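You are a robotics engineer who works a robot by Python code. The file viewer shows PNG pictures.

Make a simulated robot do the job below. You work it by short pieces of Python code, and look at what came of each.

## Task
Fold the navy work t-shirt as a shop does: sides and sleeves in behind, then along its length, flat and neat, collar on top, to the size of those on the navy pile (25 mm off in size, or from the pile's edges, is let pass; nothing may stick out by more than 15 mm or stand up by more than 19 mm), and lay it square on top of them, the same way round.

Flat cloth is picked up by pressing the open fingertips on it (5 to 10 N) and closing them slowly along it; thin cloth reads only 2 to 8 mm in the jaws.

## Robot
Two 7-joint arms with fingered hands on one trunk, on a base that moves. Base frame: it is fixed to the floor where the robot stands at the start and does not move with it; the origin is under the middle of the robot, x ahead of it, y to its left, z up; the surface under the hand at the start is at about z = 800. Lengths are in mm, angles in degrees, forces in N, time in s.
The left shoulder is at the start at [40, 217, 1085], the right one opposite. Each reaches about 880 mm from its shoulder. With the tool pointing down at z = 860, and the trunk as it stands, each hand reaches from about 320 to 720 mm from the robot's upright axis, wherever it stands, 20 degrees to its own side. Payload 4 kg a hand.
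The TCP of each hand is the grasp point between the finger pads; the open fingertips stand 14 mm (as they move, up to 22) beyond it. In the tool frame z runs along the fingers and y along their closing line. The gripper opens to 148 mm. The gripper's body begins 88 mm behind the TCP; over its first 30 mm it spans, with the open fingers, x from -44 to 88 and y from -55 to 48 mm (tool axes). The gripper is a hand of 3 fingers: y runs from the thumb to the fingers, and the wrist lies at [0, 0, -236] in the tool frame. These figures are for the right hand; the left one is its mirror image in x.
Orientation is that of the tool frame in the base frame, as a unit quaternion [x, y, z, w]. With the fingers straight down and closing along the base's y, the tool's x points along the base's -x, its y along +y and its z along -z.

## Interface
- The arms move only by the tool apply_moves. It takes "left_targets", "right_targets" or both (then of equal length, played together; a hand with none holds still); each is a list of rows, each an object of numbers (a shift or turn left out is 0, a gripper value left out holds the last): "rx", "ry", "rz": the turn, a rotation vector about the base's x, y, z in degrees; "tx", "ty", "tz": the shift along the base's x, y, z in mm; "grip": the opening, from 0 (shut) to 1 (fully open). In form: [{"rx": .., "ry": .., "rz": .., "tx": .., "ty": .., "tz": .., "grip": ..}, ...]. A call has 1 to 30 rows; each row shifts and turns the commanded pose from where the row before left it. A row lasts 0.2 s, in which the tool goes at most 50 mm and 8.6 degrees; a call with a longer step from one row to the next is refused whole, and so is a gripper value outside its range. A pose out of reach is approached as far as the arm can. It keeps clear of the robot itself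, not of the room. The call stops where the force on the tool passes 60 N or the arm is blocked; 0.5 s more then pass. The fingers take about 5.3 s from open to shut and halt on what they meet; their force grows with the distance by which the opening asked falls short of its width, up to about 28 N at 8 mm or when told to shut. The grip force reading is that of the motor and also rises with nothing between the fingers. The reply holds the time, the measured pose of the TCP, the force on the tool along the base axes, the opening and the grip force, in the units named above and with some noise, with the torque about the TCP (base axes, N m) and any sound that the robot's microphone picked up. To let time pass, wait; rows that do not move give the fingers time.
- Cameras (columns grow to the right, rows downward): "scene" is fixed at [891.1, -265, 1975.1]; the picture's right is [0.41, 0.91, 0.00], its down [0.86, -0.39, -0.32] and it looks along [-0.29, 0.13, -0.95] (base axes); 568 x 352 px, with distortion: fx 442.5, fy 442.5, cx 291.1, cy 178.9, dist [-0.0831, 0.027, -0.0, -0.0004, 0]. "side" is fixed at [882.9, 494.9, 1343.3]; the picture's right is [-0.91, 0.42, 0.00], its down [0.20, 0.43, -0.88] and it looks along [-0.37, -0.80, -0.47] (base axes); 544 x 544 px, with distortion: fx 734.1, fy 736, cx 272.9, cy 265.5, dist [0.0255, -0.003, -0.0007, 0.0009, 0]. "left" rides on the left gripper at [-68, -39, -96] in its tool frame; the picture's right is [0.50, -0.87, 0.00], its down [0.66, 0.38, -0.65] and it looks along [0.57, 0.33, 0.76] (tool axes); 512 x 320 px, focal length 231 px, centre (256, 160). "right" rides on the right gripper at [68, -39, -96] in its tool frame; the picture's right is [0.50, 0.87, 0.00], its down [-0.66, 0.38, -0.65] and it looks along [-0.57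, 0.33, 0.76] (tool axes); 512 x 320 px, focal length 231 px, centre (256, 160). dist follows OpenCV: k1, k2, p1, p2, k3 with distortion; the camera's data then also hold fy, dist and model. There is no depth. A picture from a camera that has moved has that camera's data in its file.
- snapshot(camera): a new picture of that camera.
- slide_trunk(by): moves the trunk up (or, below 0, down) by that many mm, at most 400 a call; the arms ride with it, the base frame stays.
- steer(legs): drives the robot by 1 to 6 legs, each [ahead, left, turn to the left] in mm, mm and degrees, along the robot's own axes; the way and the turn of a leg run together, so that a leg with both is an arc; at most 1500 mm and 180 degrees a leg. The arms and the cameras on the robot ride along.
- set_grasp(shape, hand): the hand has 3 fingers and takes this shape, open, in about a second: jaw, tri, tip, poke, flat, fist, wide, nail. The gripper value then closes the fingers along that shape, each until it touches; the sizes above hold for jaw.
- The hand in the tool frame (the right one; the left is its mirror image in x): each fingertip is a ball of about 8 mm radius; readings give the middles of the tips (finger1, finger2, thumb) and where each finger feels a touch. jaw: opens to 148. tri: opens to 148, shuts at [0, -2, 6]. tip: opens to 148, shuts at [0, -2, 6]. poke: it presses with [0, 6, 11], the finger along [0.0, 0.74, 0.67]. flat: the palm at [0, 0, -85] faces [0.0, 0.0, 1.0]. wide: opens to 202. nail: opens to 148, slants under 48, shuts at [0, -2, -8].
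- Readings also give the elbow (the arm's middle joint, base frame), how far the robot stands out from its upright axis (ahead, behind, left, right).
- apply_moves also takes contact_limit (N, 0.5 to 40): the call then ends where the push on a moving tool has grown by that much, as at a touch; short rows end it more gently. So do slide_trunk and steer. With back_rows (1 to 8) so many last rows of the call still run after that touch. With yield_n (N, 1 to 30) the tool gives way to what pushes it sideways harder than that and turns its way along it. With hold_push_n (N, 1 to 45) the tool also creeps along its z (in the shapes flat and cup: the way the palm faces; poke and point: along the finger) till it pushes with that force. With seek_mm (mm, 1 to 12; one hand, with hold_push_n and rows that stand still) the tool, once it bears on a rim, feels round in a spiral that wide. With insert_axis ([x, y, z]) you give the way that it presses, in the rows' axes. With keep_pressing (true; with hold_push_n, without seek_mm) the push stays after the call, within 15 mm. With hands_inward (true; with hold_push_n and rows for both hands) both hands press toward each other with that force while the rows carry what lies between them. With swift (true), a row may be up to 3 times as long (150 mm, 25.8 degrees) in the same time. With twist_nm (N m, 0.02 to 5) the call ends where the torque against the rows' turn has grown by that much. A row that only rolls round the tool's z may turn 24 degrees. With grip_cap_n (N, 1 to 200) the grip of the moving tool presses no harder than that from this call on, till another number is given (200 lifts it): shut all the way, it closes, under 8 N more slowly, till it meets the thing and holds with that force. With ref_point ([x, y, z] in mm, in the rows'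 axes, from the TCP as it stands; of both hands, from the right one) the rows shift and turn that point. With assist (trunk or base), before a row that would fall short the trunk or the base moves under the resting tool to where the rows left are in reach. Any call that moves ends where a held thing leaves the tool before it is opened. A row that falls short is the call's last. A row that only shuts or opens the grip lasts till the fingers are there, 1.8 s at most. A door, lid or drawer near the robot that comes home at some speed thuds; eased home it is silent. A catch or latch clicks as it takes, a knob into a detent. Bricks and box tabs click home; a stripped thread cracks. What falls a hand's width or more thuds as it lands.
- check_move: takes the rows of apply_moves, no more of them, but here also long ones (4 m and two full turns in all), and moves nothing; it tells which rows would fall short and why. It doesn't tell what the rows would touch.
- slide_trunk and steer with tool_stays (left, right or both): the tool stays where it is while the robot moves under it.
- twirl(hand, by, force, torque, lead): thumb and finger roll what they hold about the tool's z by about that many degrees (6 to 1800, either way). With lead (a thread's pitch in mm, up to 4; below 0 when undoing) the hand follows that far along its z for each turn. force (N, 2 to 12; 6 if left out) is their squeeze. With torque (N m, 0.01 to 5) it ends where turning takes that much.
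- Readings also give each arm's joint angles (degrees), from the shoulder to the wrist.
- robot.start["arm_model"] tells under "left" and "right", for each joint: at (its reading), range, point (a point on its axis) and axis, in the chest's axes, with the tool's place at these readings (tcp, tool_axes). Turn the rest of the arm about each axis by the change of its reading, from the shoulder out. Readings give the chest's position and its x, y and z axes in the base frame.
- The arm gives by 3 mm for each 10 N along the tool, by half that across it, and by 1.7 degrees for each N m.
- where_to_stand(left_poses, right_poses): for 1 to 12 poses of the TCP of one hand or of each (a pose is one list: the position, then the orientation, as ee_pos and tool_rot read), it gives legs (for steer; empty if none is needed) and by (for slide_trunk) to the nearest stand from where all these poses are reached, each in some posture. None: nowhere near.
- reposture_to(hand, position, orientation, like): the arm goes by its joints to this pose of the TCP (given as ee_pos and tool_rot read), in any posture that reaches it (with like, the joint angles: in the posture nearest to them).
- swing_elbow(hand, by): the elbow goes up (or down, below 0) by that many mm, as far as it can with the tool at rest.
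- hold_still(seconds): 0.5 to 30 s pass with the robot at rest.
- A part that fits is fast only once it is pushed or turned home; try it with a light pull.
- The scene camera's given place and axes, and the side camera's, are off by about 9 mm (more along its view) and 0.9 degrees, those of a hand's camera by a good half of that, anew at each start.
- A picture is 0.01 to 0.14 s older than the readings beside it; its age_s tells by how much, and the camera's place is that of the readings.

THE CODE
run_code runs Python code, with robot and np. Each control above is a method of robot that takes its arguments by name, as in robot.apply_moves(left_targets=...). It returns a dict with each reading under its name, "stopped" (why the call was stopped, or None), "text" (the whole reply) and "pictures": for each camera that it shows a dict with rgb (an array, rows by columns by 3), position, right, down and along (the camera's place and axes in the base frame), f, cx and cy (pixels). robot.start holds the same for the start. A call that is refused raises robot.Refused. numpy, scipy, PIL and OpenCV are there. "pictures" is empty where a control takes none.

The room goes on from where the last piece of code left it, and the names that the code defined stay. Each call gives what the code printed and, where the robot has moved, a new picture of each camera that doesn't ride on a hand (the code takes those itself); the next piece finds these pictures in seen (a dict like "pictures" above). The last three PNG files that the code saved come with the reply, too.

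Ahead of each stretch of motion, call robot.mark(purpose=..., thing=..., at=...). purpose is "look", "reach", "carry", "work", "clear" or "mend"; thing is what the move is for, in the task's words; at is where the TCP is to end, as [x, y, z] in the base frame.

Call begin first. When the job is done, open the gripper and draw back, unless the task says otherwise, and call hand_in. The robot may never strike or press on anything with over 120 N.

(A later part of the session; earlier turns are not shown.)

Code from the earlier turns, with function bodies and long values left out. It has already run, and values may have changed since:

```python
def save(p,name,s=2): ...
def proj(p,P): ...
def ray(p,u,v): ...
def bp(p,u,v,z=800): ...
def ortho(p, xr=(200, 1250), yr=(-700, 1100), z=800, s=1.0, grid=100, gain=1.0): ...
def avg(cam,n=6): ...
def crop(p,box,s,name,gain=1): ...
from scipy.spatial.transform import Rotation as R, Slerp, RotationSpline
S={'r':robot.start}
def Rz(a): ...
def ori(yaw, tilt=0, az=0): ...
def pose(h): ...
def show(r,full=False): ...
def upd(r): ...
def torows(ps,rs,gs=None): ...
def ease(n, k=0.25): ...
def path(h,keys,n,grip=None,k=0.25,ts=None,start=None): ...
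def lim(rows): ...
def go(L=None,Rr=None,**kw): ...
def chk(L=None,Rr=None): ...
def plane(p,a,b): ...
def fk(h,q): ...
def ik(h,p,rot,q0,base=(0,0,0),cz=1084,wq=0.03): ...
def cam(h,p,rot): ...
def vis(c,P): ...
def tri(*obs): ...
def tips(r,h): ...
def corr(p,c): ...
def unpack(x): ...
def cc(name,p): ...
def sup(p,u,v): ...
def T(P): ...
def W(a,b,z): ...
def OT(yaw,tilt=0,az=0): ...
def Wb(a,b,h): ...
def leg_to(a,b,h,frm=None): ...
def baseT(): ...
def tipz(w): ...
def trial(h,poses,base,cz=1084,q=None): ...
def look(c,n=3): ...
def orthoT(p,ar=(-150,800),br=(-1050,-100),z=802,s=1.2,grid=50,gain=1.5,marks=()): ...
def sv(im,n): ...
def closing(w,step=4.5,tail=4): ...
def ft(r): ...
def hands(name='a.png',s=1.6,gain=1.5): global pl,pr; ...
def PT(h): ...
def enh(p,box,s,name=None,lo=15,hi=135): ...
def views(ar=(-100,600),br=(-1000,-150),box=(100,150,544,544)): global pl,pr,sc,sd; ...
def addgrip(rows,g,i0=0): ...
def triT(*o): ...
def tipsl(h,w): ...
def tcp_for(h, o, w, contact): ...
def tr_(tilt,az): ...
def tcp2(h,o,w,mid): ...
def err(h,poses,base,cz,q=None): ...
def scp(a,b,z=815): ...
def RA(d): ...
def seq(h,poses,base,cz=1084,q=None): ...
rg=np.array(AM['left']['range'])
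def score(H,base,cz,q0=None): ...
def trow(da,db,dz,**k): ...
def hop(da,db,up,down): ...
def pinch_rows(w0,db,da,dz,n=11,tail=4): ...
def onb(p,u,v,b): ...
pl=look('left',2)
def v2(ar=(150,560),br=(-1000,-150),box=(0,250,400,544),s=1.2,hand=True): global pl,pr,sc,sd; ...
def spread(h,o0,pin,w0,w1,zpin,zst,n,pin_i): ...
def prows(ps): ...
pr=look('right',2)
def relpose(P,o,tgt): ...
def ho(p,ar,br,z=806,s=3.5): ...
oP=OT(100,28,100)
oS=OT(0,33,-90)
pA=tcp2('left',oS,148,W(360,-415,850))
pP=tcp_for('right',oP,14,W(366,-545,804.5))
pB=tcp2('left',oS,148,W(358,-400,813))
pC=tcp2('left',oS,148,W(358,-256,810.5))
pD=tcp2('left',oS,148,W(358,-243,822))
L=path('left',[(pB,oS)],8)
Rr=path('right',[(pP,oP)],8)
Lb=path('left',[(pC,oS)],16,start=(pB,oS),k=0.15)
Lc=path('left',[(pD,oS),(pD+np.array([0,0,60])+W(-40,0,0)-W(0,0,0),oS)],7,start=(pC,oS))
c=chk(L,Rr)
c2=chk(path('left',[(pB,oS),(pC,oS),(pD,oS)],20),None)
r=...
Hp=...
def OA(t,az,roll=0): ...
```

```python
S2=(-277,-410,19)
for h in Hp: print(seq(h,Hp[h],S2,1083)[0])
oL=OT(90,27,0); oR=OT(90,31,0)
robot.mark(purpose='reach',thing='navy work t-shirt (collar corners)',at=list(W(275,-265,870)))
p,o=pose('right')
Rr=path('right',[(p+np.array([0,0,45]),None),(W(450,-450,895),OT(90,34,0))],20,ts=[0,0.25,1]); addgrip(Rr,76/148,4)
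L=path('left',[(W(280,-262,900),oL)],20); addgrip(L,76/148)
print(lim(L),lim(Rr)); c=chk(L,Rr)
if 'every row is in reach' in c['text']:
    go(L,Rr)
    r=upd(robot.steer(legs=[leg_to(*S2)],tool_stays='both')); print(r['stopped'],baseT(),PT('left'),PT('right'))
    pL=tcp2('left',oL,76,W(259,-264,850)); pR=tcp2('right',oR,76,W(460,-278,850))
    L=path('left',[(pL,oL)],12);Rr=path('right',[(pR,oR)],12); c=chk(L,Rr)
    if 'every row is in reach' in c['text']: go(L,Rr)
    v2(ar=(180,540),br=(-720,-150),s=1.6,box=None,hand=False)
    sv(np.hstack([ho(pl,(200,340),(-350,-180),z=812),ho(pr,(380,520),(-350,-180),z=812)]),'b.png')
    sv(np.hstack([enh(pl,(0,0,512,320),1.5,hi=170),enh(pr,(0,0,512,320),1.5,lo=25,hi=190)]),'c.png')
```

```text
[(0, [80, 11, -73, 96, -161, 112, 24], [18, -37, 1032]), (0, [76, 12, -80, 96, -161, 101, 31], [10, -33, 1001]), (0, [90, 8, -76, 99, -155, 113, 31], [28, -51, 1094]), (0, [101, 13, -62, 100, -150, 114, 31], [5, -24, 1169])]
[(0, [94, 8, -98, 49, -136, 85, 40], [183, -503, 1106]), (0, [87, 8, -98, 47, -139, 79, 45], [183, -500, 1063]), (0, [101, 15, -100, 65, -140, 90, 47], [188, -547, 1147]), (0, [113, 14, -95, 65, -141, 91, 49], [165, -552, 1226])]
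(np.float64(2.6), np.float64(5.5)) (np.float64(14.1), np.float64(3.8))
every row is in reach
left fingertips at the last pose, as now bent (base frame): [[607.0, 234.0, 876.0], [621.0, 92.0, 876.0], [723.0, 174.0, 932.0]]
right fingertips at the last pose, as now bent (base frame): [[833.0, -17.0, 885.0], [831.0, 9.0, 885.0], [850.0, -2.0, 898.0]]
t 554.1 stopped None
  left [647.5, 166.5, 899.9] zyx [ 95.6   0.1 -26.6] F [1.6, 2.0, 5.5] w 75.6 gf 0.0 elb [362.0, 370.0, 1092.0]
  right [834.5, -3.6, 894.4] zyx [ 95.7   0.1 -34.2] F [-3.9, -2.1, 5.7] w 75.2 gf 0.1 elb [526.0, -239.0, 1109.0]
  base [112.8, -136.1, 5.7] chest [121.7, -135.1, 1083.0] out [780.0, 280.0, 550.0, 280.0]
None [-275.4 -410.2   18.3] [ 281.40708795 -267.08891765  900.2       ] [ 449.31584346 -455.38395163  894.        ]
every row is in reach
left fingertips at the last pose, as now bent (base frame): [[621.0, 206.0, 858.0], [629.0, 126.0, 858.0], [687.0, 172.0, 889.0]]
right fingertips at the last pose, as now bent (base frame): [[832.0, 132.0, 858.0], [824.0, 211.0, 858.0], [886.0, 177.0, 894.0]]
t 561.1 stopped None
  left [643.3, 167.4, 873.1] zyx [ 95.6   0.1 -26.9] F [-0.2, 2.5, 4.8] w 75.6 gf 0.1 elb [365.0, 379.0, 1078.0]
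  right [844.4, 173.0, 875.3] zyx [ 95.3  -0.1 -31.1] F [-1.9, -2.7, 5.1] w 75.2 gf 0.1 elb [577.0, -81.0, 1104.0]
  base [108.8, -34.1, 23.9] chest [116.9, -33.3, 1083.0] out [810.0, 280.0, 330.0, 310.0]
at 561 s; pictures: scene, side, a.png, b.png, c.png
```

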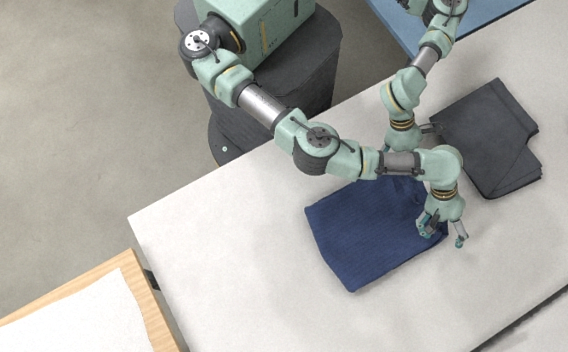

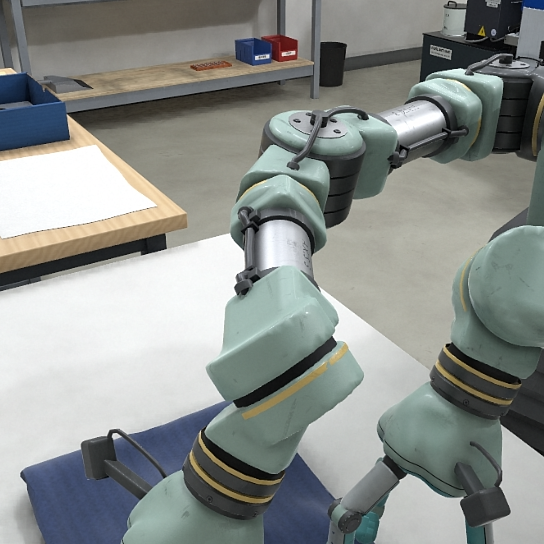

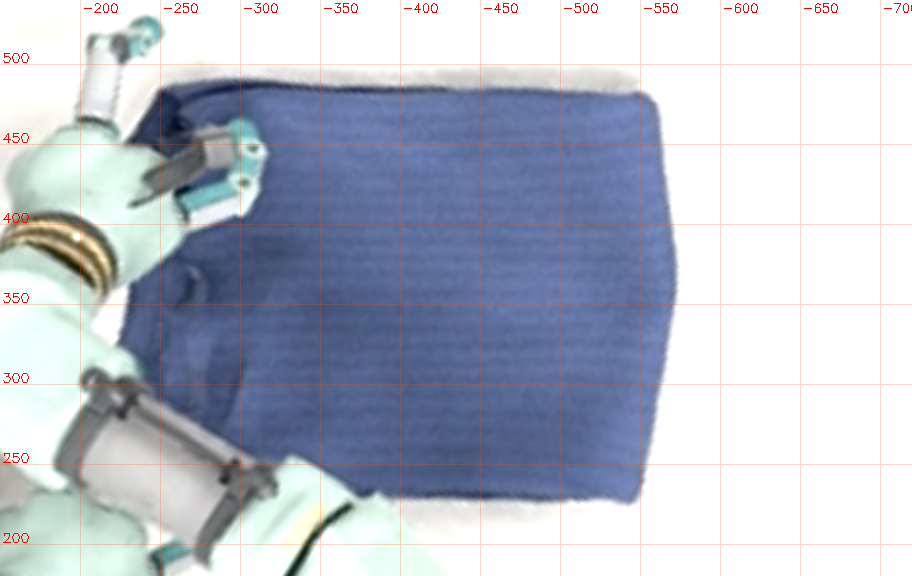

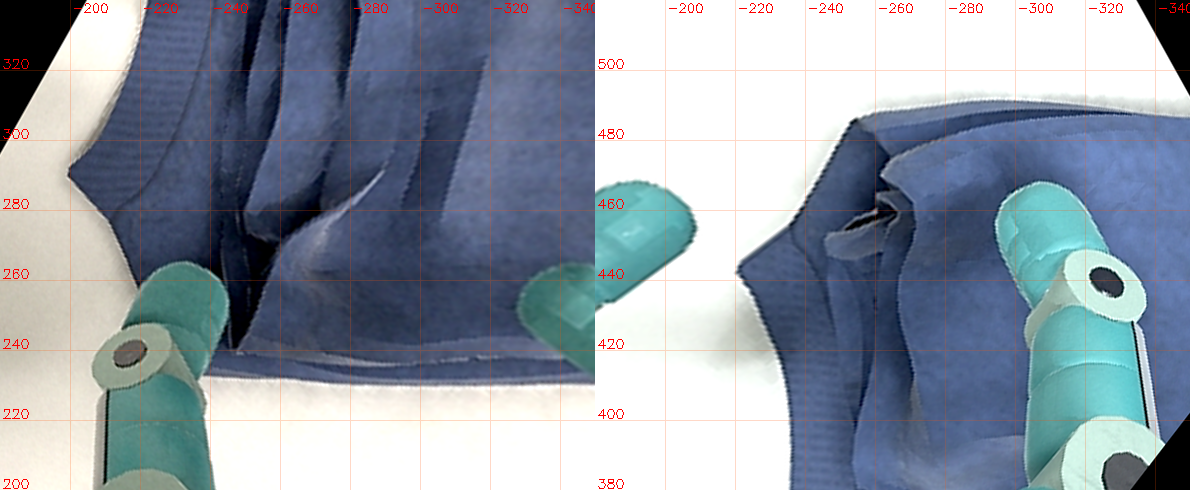

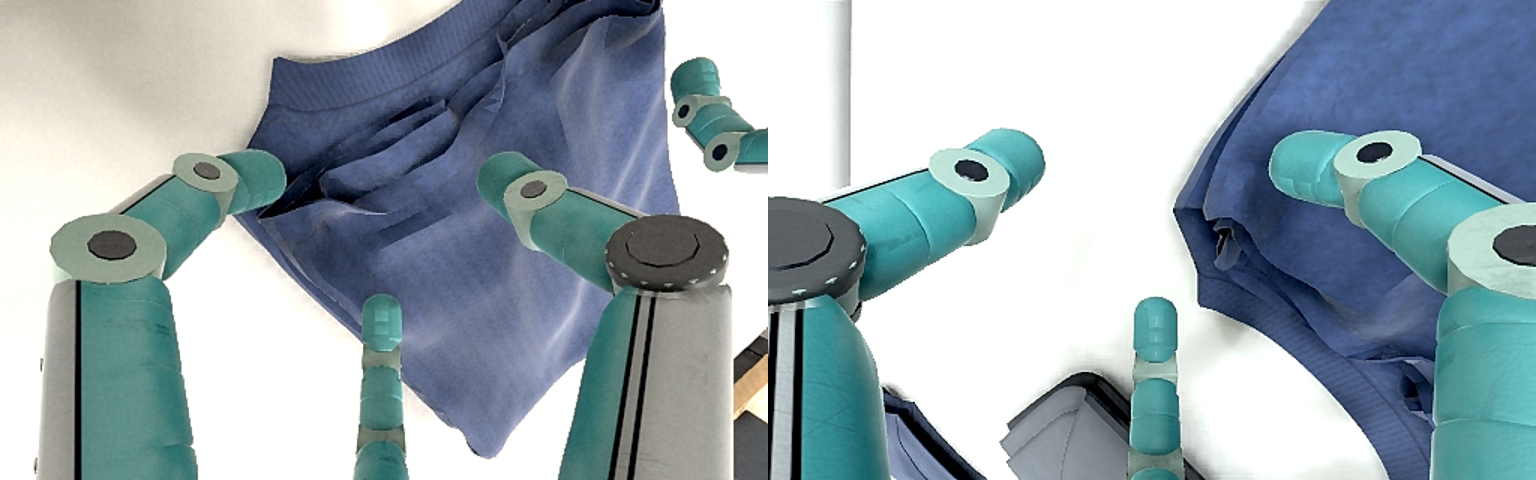

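```python
oL=OT(90,27,0); oR=OT(90,31,0)
print([T(oL.apply(t)+W(0,0,0)).round() for t in tipsl('left',78)],[T(oR.apply(t)+W(0,0,0)).round() for t in tipsl('right',78)])
psL=spread('left',oL,(259,-310),78,78,806.3,800.2,1,1); psR=spread('right',oR,(459,-323),78,78,806.5,800.4,1,0)
for h,ps in (('left',psL),('right',psR)): print([T(ps[0][0]+ps[0][1].apply(t)).round(1) for t in tipsl(h,78)])
L=path('left',[(psL[0][0],psL[0][1])],9); Rr=path('right',[(psR[0][0],psR[0][1])],9); addgrip(L,78/148); addgrip(Rr,78/148)
z=[trow(0,0,0)]*3
c=chk(L,Rr)
robot.mark(purpose='reach',thing='navy work t-shirt (collar corners)',at=list(psL[0][0]))
if 'every row is in reach' in c['text']:
    r=go(L+z,Rr+z)
    for h in ('left','right'): print([T(p).round(1) for p in tips(r,h)])
    print([l for l in r['text'].split('\n') if 'touch' in l or 'torque' in l or 'mean' in l])
    pl=look('left',2);pr=look('right',2)
    sv(np.hstack([enh(pl,(60,0,450,320),1.8,hi=170),enh(pr,(60,0,450,320),1.8,lo=25,hi=190)]),'c.png')
```

```text
[array([-18.,  41., -16.]), array([-18., -41., -16.]), array([45.,  0., 16.])] [array([-17., -41., -17.]), array([-17.,  41., -17.]), array([43.,  0., 19.])]
[array([ 259. , -228.8,  808.2]), array([ 259. , -310. ,  814.3]), array([ 321.8, -267. ,  843.2])]
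[array([ 459. , -323. ,  814.5]), array([ 459. , -241.8,  808.4]), array([ 519.4, -279.7,  847.7])]
every row is in reach
left fingertips at the last pose, as now bent (base frame): [[623.0, 198.0, 809.0], [631.0, 119.0, 815.0], [688.0, 167.0, 843.0]]
right fingertips at the last pose, as now bent (base frame): [[832.0, 125.0, 815.0], [824.0, 203.0, 809.0], [886.0, 173.0, 847.0]]
t 564.2 stopped None
  left [644.2, 161.7, 829.4] zyx [ 95.5   4.2 -26.9] F [-1.2, 3.9, 7.6] w 77.5 gf 0.0 elb [359.0, 384.0, 1037.0]
  right [843.4, 168.5, 830.7] zyx [ 95.6   4.4 -30.8] F [-2.5, -1.9, 9.3] w 77.2 gf 0.0 elb [570.0, -63.0, 1078.0]
  base [108.8, -34.1, 23.9] chest [115.8, -33.2, 1083.0] out [800.0, 280.0, 340.0, 290.0]
[array([ 257.5, -227.6,  810.5]), array([ 258.5, -308.3,  816.9]), array([ 321.6, -266.7,  845.1])]
[array([ 459.4, -321.1,  817.1]), array([ 458.7, -241.9,  810.4]), array([ 519. , -278.4,  849.6])]
['left_mean force: [-1.06, 3.51, 7.6]', 'left_wrist_torque: [-0.52, 0.21, -0.32]', 'right_mean force: [-2.61, -1.68, 8.95]', 'right_wrist_torque: [0.23, 0.2, 0.25]']
at 564 s; pictures: scene, side, c.png
```

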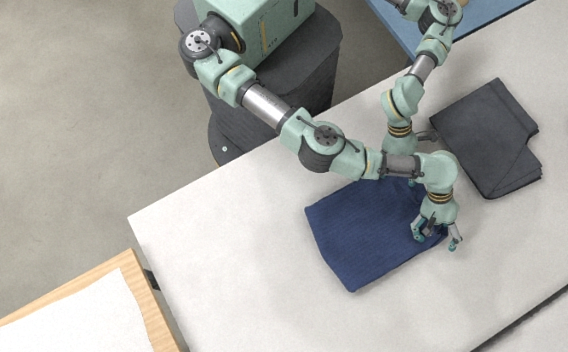

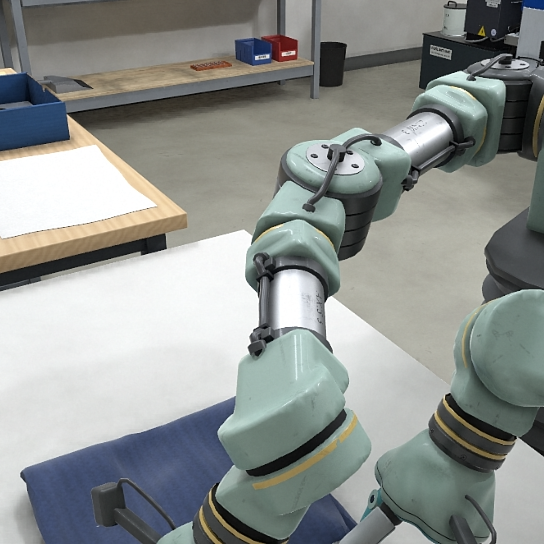

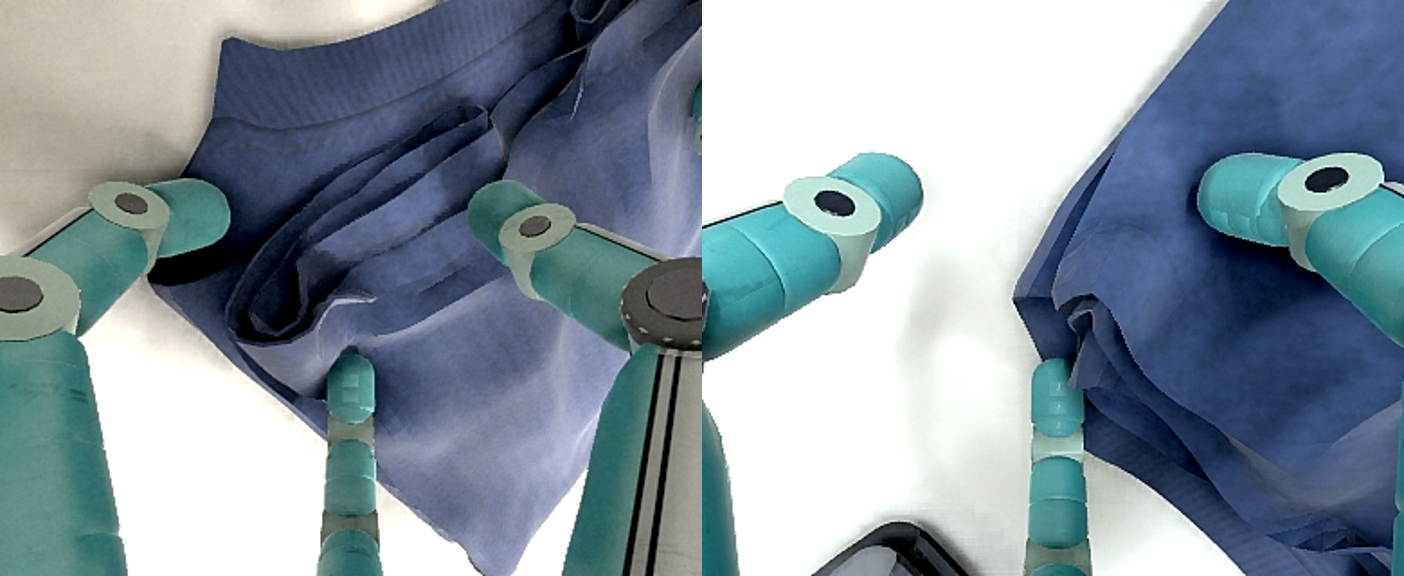

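```python
import time
v2(ar=(150,560),br=(-650,-100),s=1.6)
r=S['r']
for h in ['left','right']:
    print(h,[T(p).round(1) for p in tips(r,h)])
```

```text
left [array([ 257.5, -227.6,  810.5]), array([ 258.5, -308.3,  816.9]), array([ 321.6, -266.7,  845.1])]
right [array([ 459.4, -321.1,  817.1]), array([ 458.7, -241.9,  810.4]), array([ 519. , -278.4,  849.6])]
at 564 s; pictures: a.png, b.png, c.png
```

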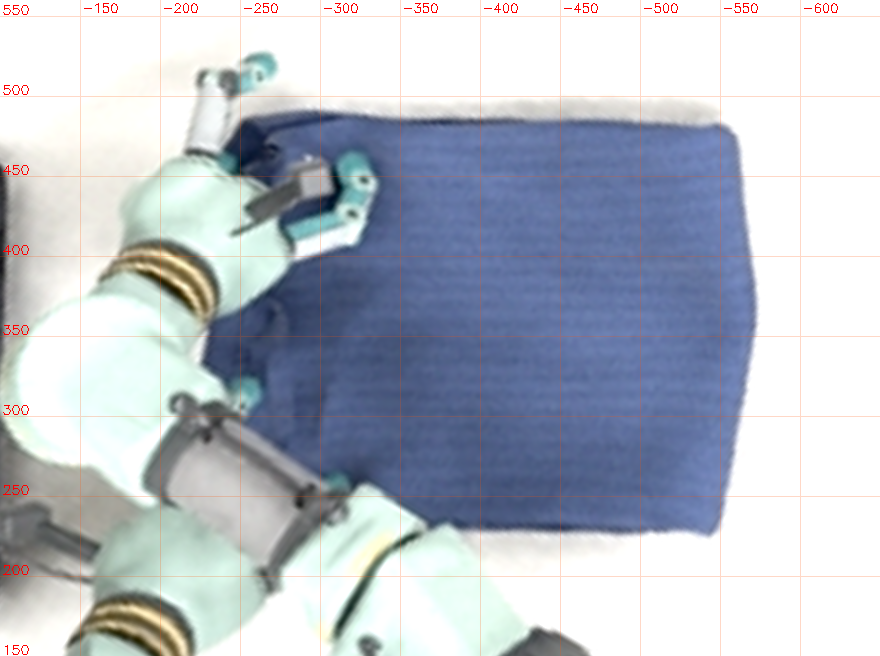

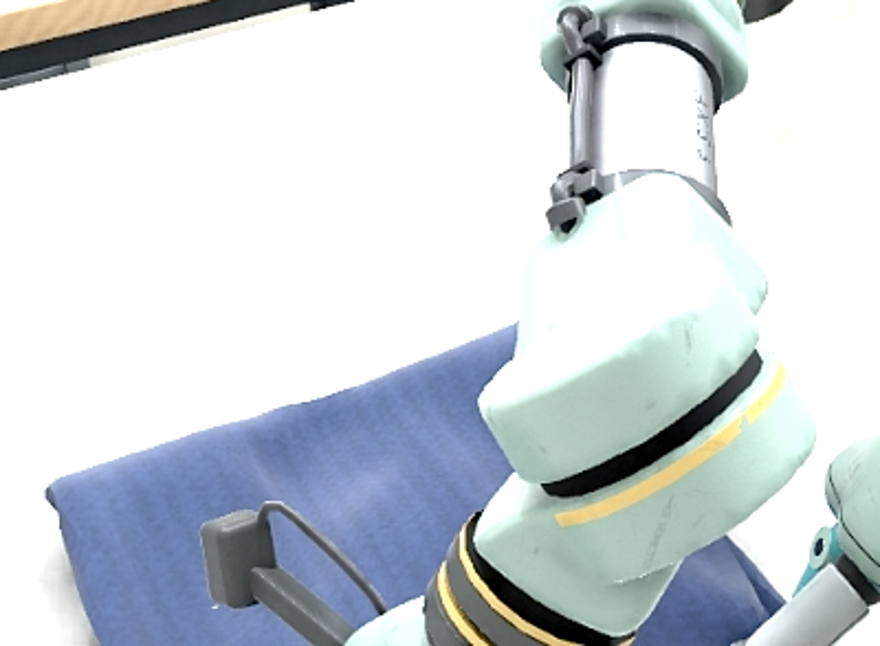

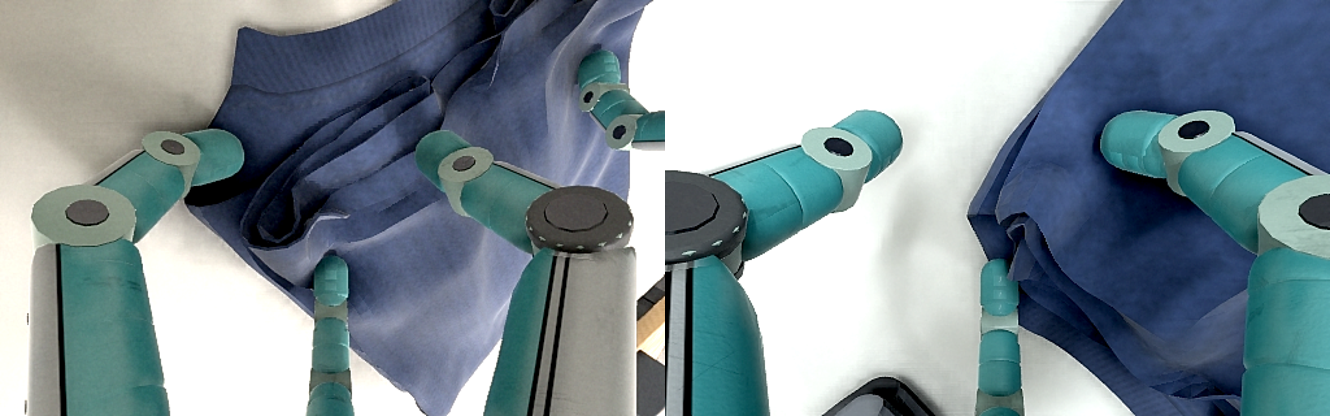

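```python
def closing(h,o0,pin,pin_i,w0,w1,n,dz=6.2,cap=10.):
    out=[]
    for i in range(n+1):
        w=w0+(w1-w0)*i/n; t=tipsl(h,w); d=o0.apply(t[1-pin_i]-t[pin_i]); D=np.linalg.norm(d)
        ax=np.cross(d/D,[0,0,1.]); ax/=np.linalg.norm(ax)
        ang=-min(np.arcsin(min(dz/D,1)),np.radians(cap))
        o=R.from_rotvec(ax*ang)*o0
        out.append((W(pin[0],pin[1],816)-o.apply(t[pin_i]),o,w/148))
    return out
pL=closing('left',OT(90,27,0),(258.5,-308.3),1,77.5,12,14)
pR=closing('right',OT(90,31,0),(459.4,-321.1),0,77.2,12,14)
for h,ps in [('left',pL),('right',pR)]:
    p,o=pose(h); print(h,(ps[0][0]-p).round(1),np.degrees((ps[0][1]*o.inv()).magnitude()).round(1))
    print([ [T(ps[k][0]+ps[k][1].apply(t)).round(0) for t in tipsl(h,ps[k][2]*148)] for k in (0,7,14)])
L=prows(pL)+[trow(0,0,0,grip=0) for _ in range(4)]
Rr=prows(pR)+[trow(0,0,0,grip=0) for _ in range(4)]
print(lim(L),lim(Rr)); c=chk(L,Rr); print(c['text'][:400])
```

```text
left [ 0.1  0.7 -0.6] 0.2
[[array([ 258., -228.,  810.]), array([ 258., -308.,  816.]), array([ 321., -265.,  845.])], [array([ 258., -256.,  810.]), array([ 258., -308.,  816.]), array([ 299., -280.,  833.])], [array([ 258., -284.,  812.]), array([ 258., -308.,  816.]), array([ 277., -295.,  823.])]]
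right [ 0.9  0.5 -0.7] 0.2
[[array([ 459., -321.,  816.]), array([ 459., -241.,  810.]), array([ 519., -278.,  849.])], [array([ 459., -321.,  816.]), array([ 459., -269.,  810.]), array([ 498., -292.,  836.])], [array([ 459., -321.,  816.]), array([ 459., -297.,  812.]), array([ 477., -307.,  825.])]]
(np.float64(2.3), np.float64(1.0)) (np.float64(2.3), np.float64(1.0))
every row is in reach
left fingertips at the last pose, as now bent (base frame): [[611.0, 167.0, 799.0], [620.0, 88.0, 813.0], [678.0, 139.0, 837.0]]
right fingertips at the last pose, as now bent (base frame): [[821.0, 93.0, 812.0], [813.0, 173.0, 797.0], [876.0, 146.0, 840.0]]
every row is in reach
left fingertips at the last pose, as now bent (base frame): [[611.0, 167.0, 799.0], [620.0, 88.0, 813.0], [678.0, 139.0, 837.0]]
right fingertips at the last pose, as now bent (base frame): [[821.0, 93.0, 812.0], [813.0, 173.0, 797.0], [876.0, 146.0, 840.0]]
at 564 s; pictures: scene, side
```

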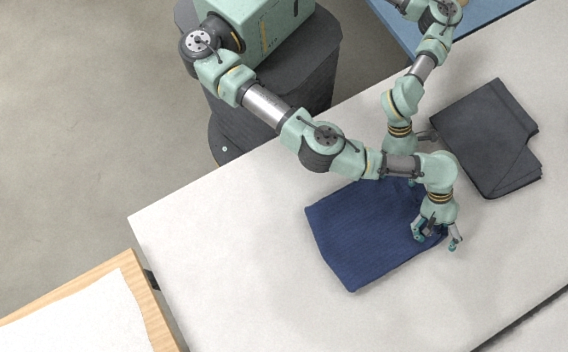

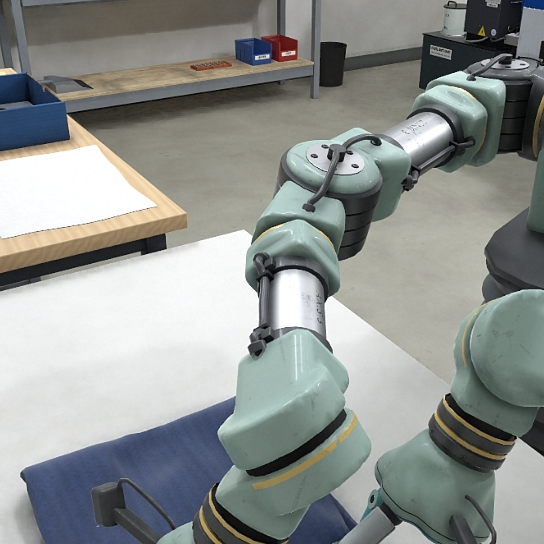

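```python
robot.mark(purpose='reach',thing='navy work t-shirt',at=[float(x) for x in pL[-1][0]])
pre=[trow(0,0,0) for _ in range(3)]
r=go(pre+L,pre+Rr,hold_push_n=14,insert_axis=[0,0,-1])
for h in ['left','right']:
    print(h,[T(p).round(1) for p in tips(S['r'],h)])
v2(ar=(150,560),br=(-650,-100),s=1.6)
```

```text
t 568.7 stopped None
  left [633.7, 133.3, 816.1] zyx [ 95.2   9.6 -27.9] F [-0.5, 5.4, 13.7] w 20.5 gf 28.1 elb [355.0, 382.0, 1012.0]
  right [831.9, 139.8, 815.3] zyx [ 96.    9.9 -31.1] F [-2.6, -0.2, 14.3] w 22.8 gf 28.5 elb [577.0, -82.0, 1080.0]
  base [108.8, -34.1, 23.9] chest [114.4, -33.3, 1083.0] out [770.0, 280.0, 340.0, 310.0]
left [array([ 260.5, -283.3,  809. ]), array([ 264.9, -301.8,  819. ]), array([ 275.3, -294.8,  819.2])]
right [array([ 459.7, -316.7,  816.2]), array([ 459.3, -297.4,  810.4]), array([ 472.6, -306.9,  819.7])]
at 569 s; pictures: scene, side, a.png, b.png, c.png
```

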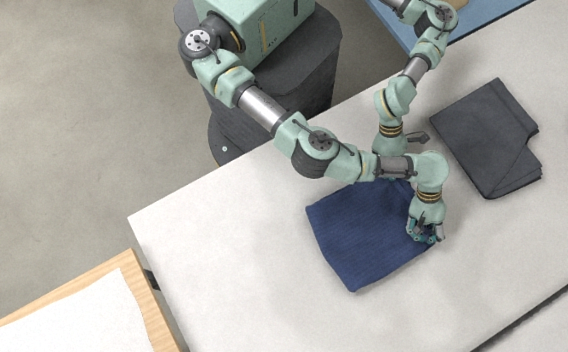

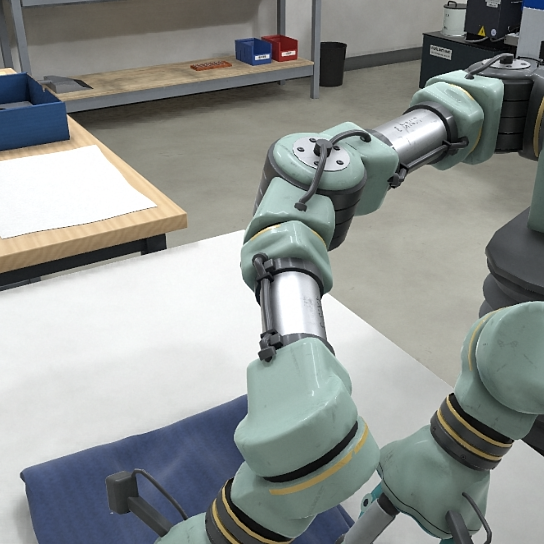

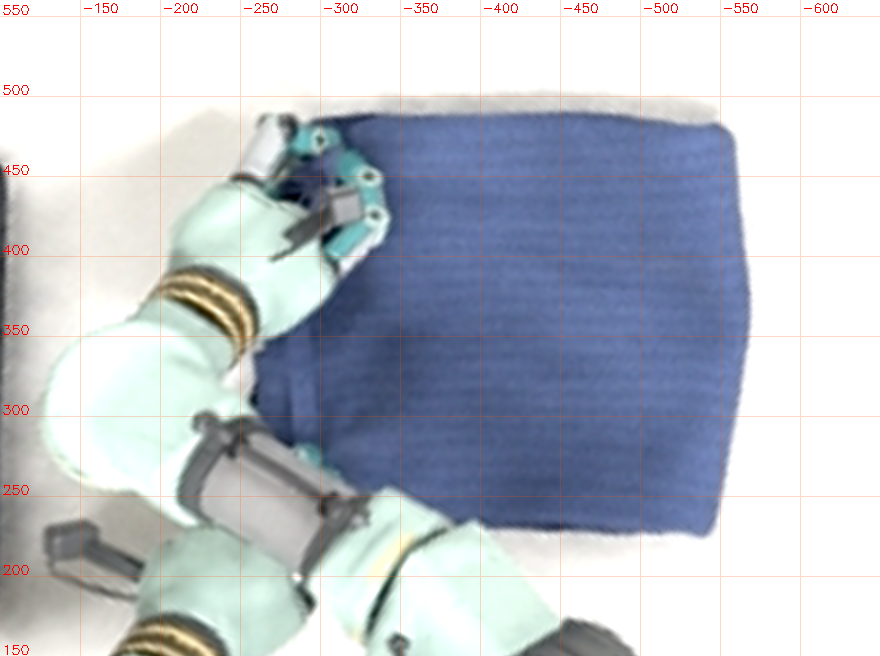

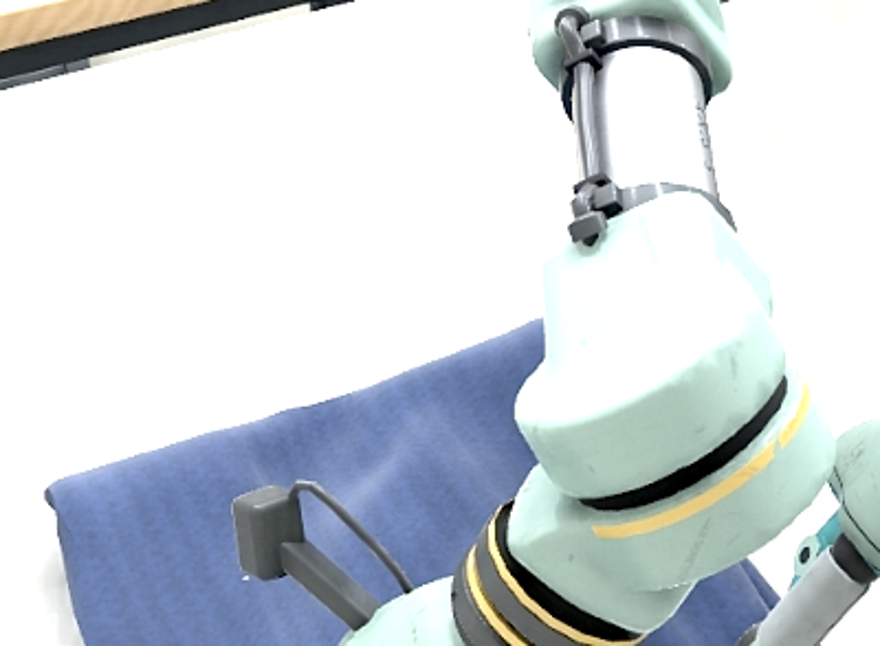

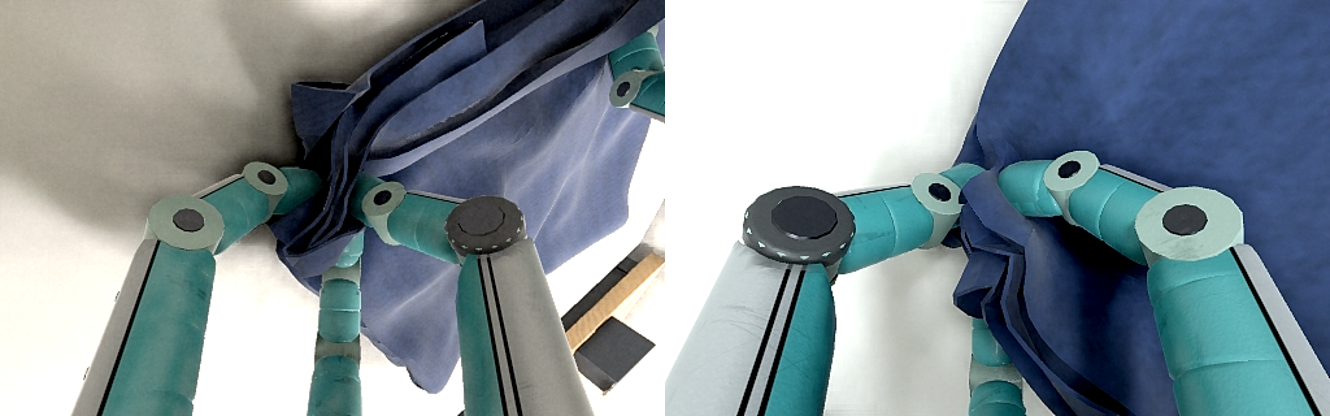

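```python
print(PT('left'),PT('right'))
pl0,ol0=pose('left');pr0,or0=pose('right')
gl=pl0+(W(0,-5,80)-W(0,0,0)); gr=pr0+(W(0,0,80)-W(0,0,0))
L=path('left',[(gl,ol0)],10);Rr=path('right',[(gr,or0)],10)
robot.mark(purpose='carry',thing='navy work t-shirt',at=[float(x) for x in gl])
r=go(L,Rr)
v2(ar=(150,560),br=(-650,-100),s=1.6)
```

```text
[ 263.24434086 -294.65546655  816.1       ] [ 461.13883094 -307.4328213   815.3       ]
t 571.2 stopped None
  left [634.3, 126.3, 890.8] zyx [ 95.3   9.6 -27.2] F [0.0, 3.0, 4.0] w 19.5 gf 28.4 elb [365.0, 380.0, 1065.0]
  right [832.6, 138.3, 890.8] zyx [ 96.    9.9 -30.8] F [-2.4, -2.1, 4.8] w 21.8 gf 27.3 elb [577.0, -89.0, 1130.0]
  base [108.8, -34.1, 23.9] chest [116.9, -33.4, 1083.0] out [770.0, 280.0, 330.0, 320.0]
at 571 s; pictures: scene, side, a.png, b.png, c.png
```

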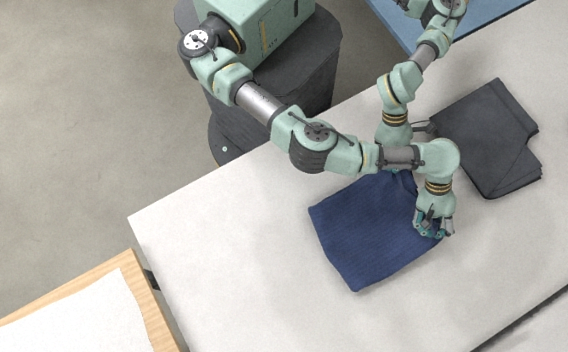

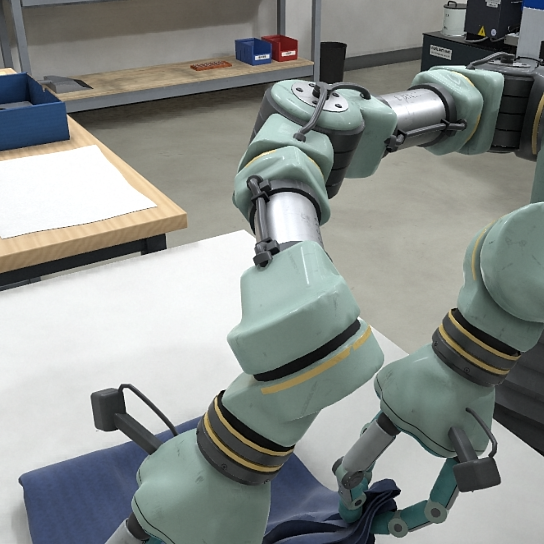

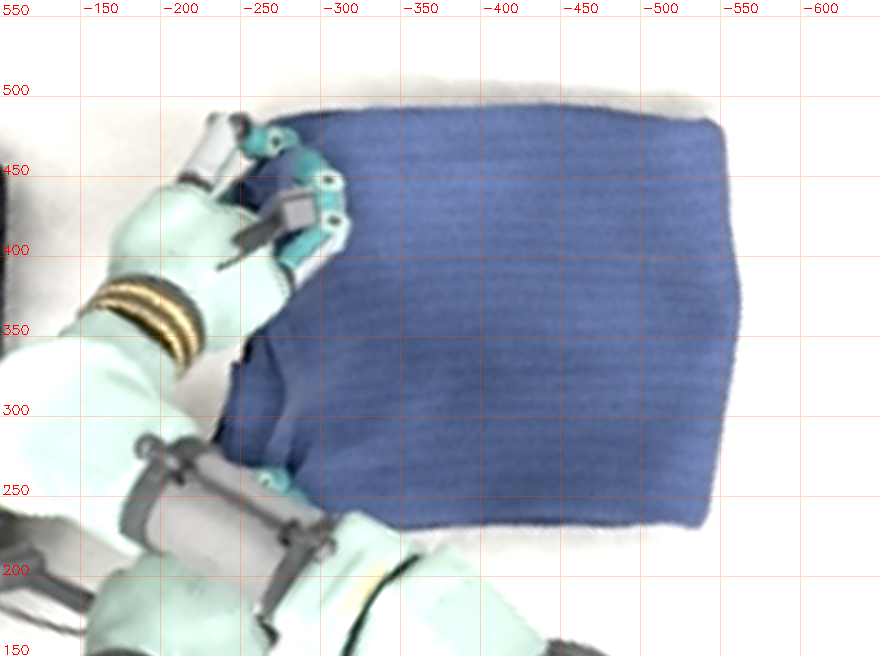

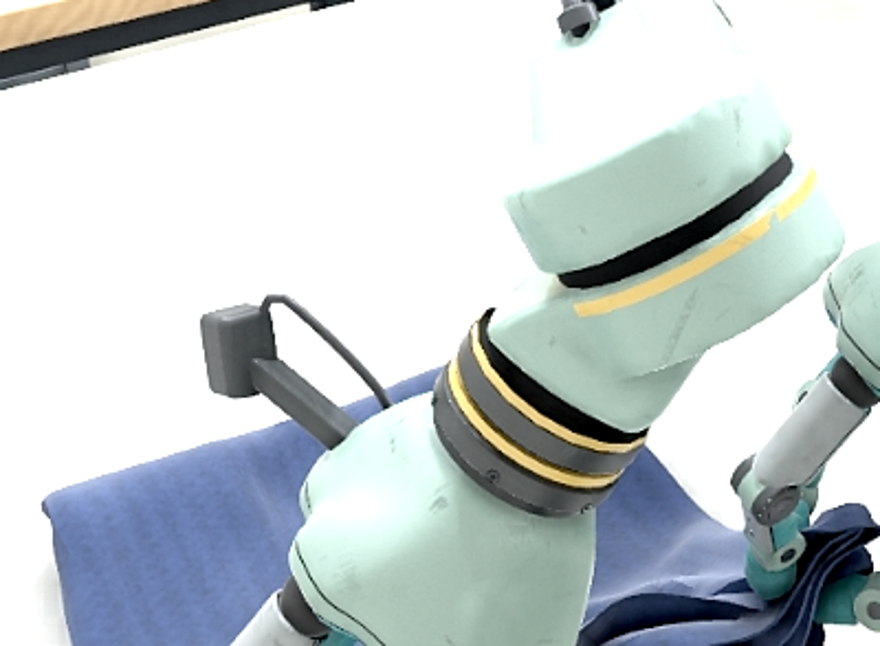

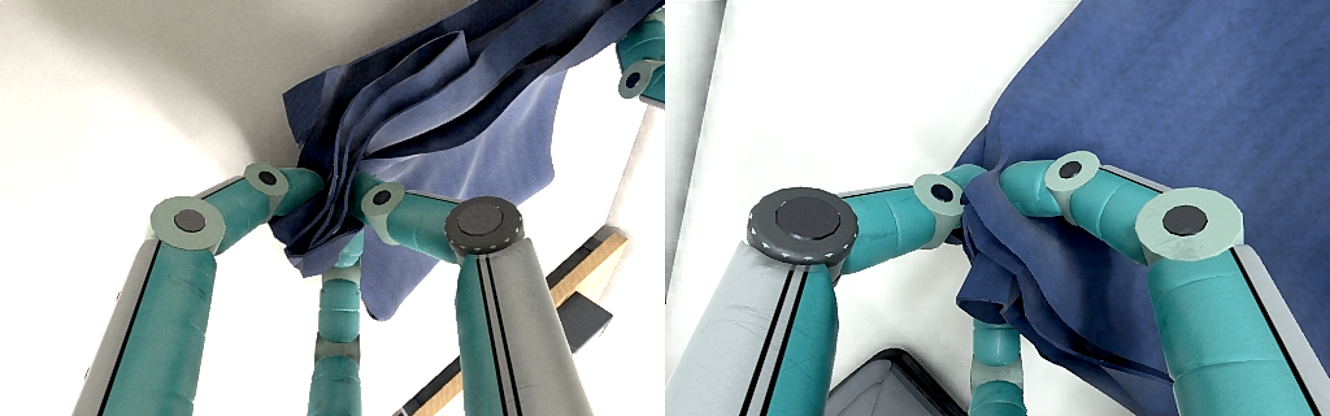

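```python
pl=look('left',4);pr=look('right',4)
enh(pl,(170,0,512,260),3.2,'a.png',hi=150)
enh(pr,(170,60,512,320),3.2,'b.png',lo=20,hi=170)
print(baseT())
```

```text
[-275.4 -410.3   18.3]
at 571 s; pictures: a.png, b.png
```

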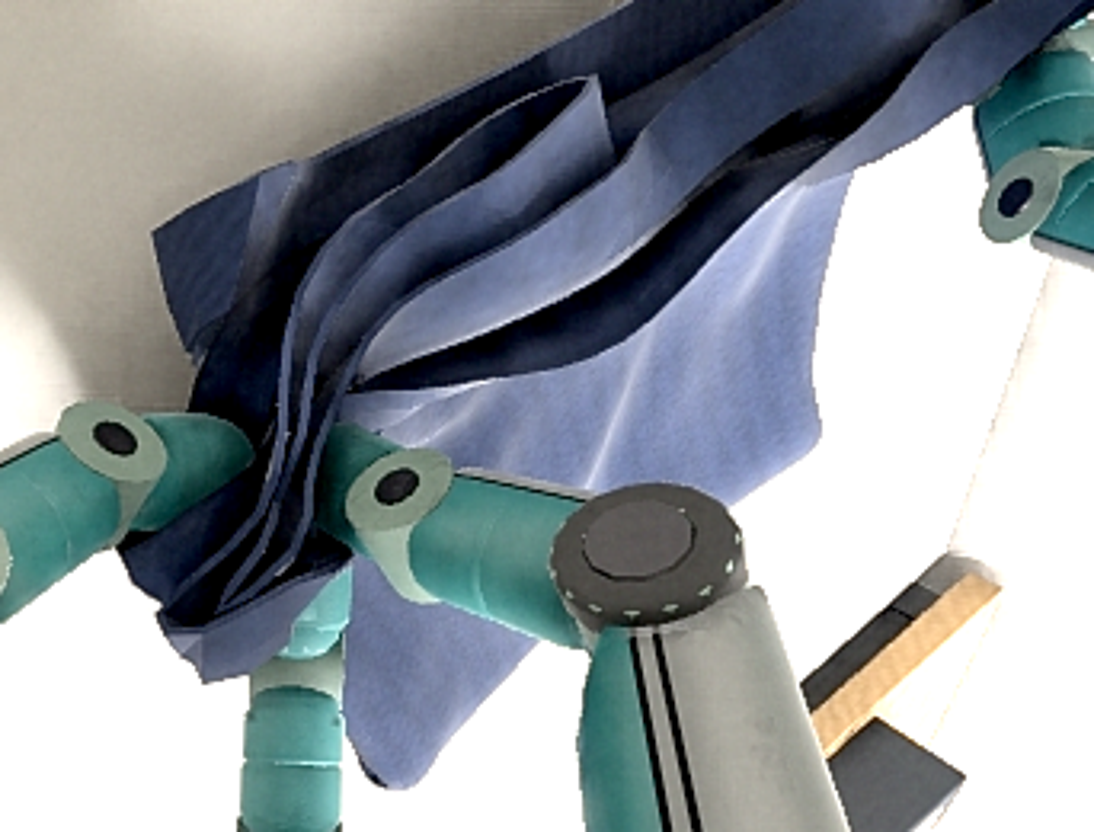

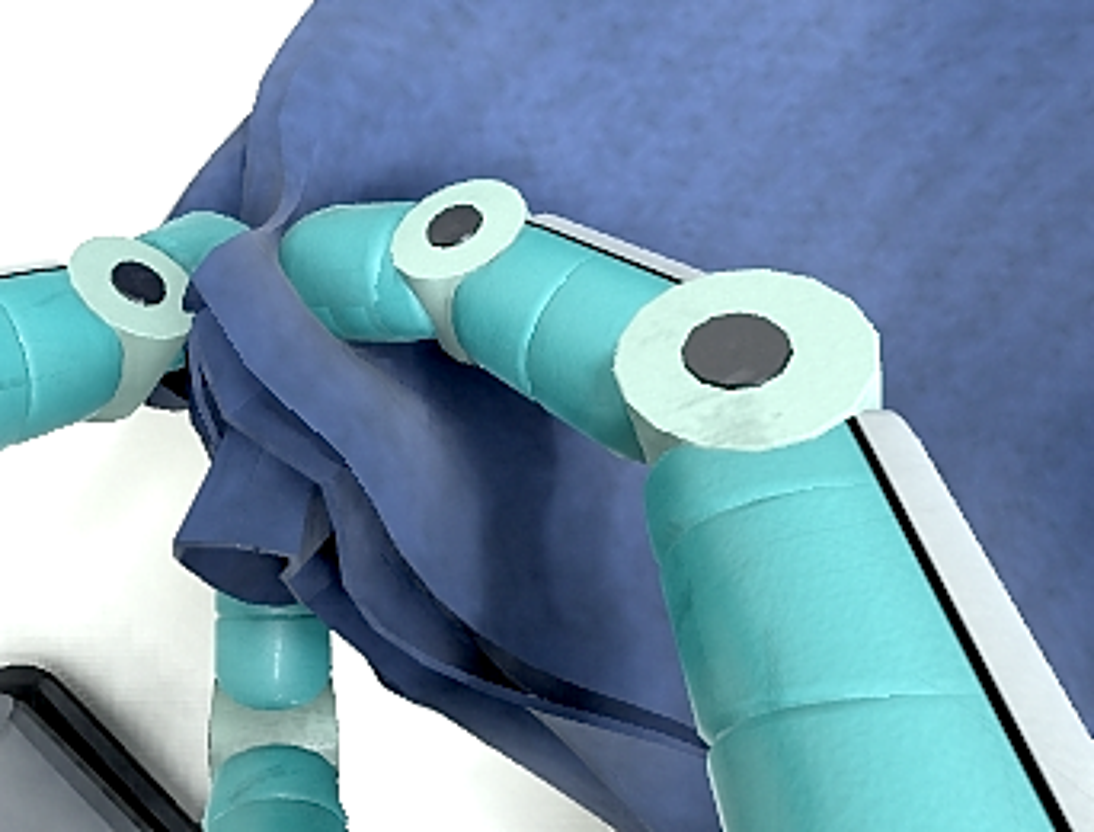

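```python
print(rg)
print(S['r']['left_joint angles'],S['r']['right_joint angles'])
def Hset(ac,bs,tl,tr,azl,azr,low):
    H={'left':[((ac-99,bs,1115),OA(tl,azl)),((ac-99,bs-130,965),OA((tl+low[0])/2,(azl+low[1])/2)),((ac-99,bs-260,840),OA(low[0],low[1]))],
       'right':[((ac+99,bs,1115),OA(tr,azr)),((ac+99,bs-130,965),OA((tr+low[2])/2,(azr+low[3])/2)),((ac+99,bs-260,840),OA(low[2],low[3]))]}
    return H
t0=time.time()
for base in [(-247,-252,47),(-247,-255,42),(-247,-258,38),(-245,-255,35)]:
  for cz in [1083,1000]:
    H=Hset(520,100,64,68,12,33,(48,-15,42,15))
    out=[]
    for h in H:
        o,q=seq(h,H[h],base,cz); out.append([(x[0],x[1][1],x[1][3],x[1][4],x[1][5]) for x in o])
    print(base,cz,out)
print(time.time()-t0)
```

```text
[[ -66.  170.]
 [ -23.  147.]
 [-147.  147.]
 [   2.  144.]
 [-164.  164.]
 [-164.  164.]
 [-172.  172.]]
[86.4, 13.8, -82.1, 100.9, -142.8, 94.4, 42.4] [98.7, 8.1, -108.6, 55.5, -132.7, 90.9, 40.0]
(-247, -252, 47) 1083 [[(0, -16, 43, -140, 56), (0, -20, 52, -132, 49), (53, -20, 62, -139, 46)], [(0, 30, 43, -135, 47), (0, 48, 68, -144, 58), (0, 59, 72, -138, 58)]]
(-247, -252, 47) 1000 [[(5, -20, 28, -108, 51), (4, -20, 50, -119, 50), (50, -20, 64, -129, 48)], [(0, 22, 24, -123, 50), (0, 47, 65, -138, 65), (0, 60, 73, -135, 68)]]
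(-247, -255, 42) 1083 [[(0, -7, 53, -144, 60), (0, -13, 59, -145, 57), (25, -20, 57, -137, 48)], [(0, 17, 27, -125, 42), (0, 39, 61, -141, 56), (0, 50, 65, -136, 58)]]
(-247, -255, 42) 1000 [[(0, -13, 38, -135, 63), (0, -14, 56, -139, 63), (22, -20, 58, -127, 51)], [(12, 11, 11, -119, 46), (37, 15, 5, -118, 59), (52, 25, 5, -117, 68)]]
(-247, -258, 38) 1083 [[(0, -1, 59, -147, 63), (0, -7, 65, -148, 60), (3, -20, 52, -135, 49)], [(9, 6, 11, -116, 38), (34, 11, 5, -115, 49), (42, 20, 5, -113, 56)]]
(-247, -258, 38) 1000 [[(0, -5, 47, -139, 66), (0, -8, 62, -141, 65), (1, -20, 53, -127, 54)], [(25, 6, 11, -119, 44), (26, 11, 5, -118, 57), (42, 20, 5, -118, 66)]]
(-245, -255, 35) 1083 [[(0, 4, 65, -150, 66), (0, -3, 70, -150, 62), (0, -17, 56, -143, 54)], [(16, 3, 11, -119, 38), (28, 8, 5, -117, 48), (37, 16, 5, -116, 55)]]
(-245, -255, 35) 1000 [[(0, 0, 54, -141, 69), (0, -4, 67, -143, 67), (0, -16, 59, -139, 62)], [(31, 3, 11, -116, 43), (20, 8, 5, -116, 56), (37, 17, 5, -115, 65)]]
1.306166648864746
at 571 s; pictures: none, as the robot has not moved
```

```python
def rows_to(h,poses,per=2):
    p0,o0=pose(h);P=[p0];Q=[o0]
    for p,o in poses:
        sl=Slerp([0,1],R.concatenate([Q[-1],o]));a=P[-1]
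        for k in range(1,per+1):
            P.append(a+(p-a)*k/per);Q.append(sl(k/per))
    return torows(np.array(P),Q)
def tryst(base,H,per=2):
    A={h+'_targets':rows_to(h,[relpose(p,o,base) for p,o in H[h]],per) for h in H}
    r=robot.check_move(**A);return r['text']
def Hs(ac,bs,keysL,keysR):
    ds=[(0,1125),(0,1080),(-130,955),(-255,838)]
    return {'left':[((ac-99,bs+d,z),OA(*k)) for (d,z),k in zip(ds,keysL)],'right':[((ac+99,bs+d,z),OA(*k)) for (d,z),k in zip(ds,keysR)]}
for base,ac,bs,kl,kr in [((-254,-255,42),520,100,[(60,10),(60,10),(50,-8),(42,-28)],[(72,33),(72,33),(58,25),(48,15)]),
                   ((-254,-255,40),520,90,[(58,10),(58,10),(48,-8),(42,-24)],[(72,33),(72,33),(58,25),(48,15)]),
                   ((-254,-255,38),515,90,[(55,10),(55,10),(46,-5),(42,-18)],[(75,33),(75,33),(60,25),(48,15)])]:
    print(base,ac,bs);print(tryst(base,Hs(ac,bs,kl,kr))[:900]);print()
```

```text
(-254, -255, 42) 520 100
left hand would fall short: row 8 (row 8: joint 2 at its end (1 is at the shoulder); short by 80.0 mm and 10.0 degrees; no clear posture reaches the last pose from here; it does with the base 100.0 mm ahead and 0.0 to the left; it does with the tool turned by [-4.0, -26.0, 14.0] degrees about the base axes; with assist the robot looks for a place from which the rows are in reach)
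left fingertips at the last pose, as now bent (base frame): [[788.0, -140.0, 833.0], [777.0, -154.0, 840.0], [789.0, -157.0, 844.0]]
right fingertips at the last pose, as now bent (base frame): [[970.0, -220.0, 837.0], [970.0, -200.0, 835.0], [979.0, -212.0, 845.0]]

(-254, -255, 40) 520 90
left hand would fall short: row 8 (row 8: joint 2 at its end (1 is at the shoulder); short by 58.0 mm and 5.0 degrees; no clear posture reaches the last pose from here; it does with the base 100.0 mm ahead and 0.0 to the left; it does with the tool turned by [-19.0, -23.0, 0.0] degrees about the base axes; with assist the robot looks for a place from which the rows are in reach)
left fingertips at the last pose, as now bent (base frame): [[788.0, -125.0, 833.0], [778.0, -140.0, 840.0], [790.0, -142.0, 844.0]]
right fingertips at the last pose, as now bent (base frame): [[973.0, -199.0, 837.0], [972.0, -179.0, 835.0], [982.0, -190.0, 845.0]]

(-254, -255, 38) 515 90
left hand would fall short: row 8 (row 8: joint 2 at its end (1 is at the shoulder); short by 18.0 mm and 1.0 degrees; no clear posture reaches the last pose from here; it does with the base 100.0 mm ahead and 0.0 to the left; it does with the tool turned by [-8.0, -13.0, 0.0] degrees about the base axes; with assist the robot looks for a place from which the rows are in reach)
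left fingertips at the last pose, as now bent (base frame): [[784.0, -100.0, 833.0], [777.0, -116.0, 840.0], [789.0, -116.0, 844.0]]
right fingertips at the last pose, as now bent (base frame): [[973.0, -168.0, 837.0], [971.0, -148.0, 835.0], [982.0, -159.0, 845.0]]
at 571 s; pictures: scene, side
```

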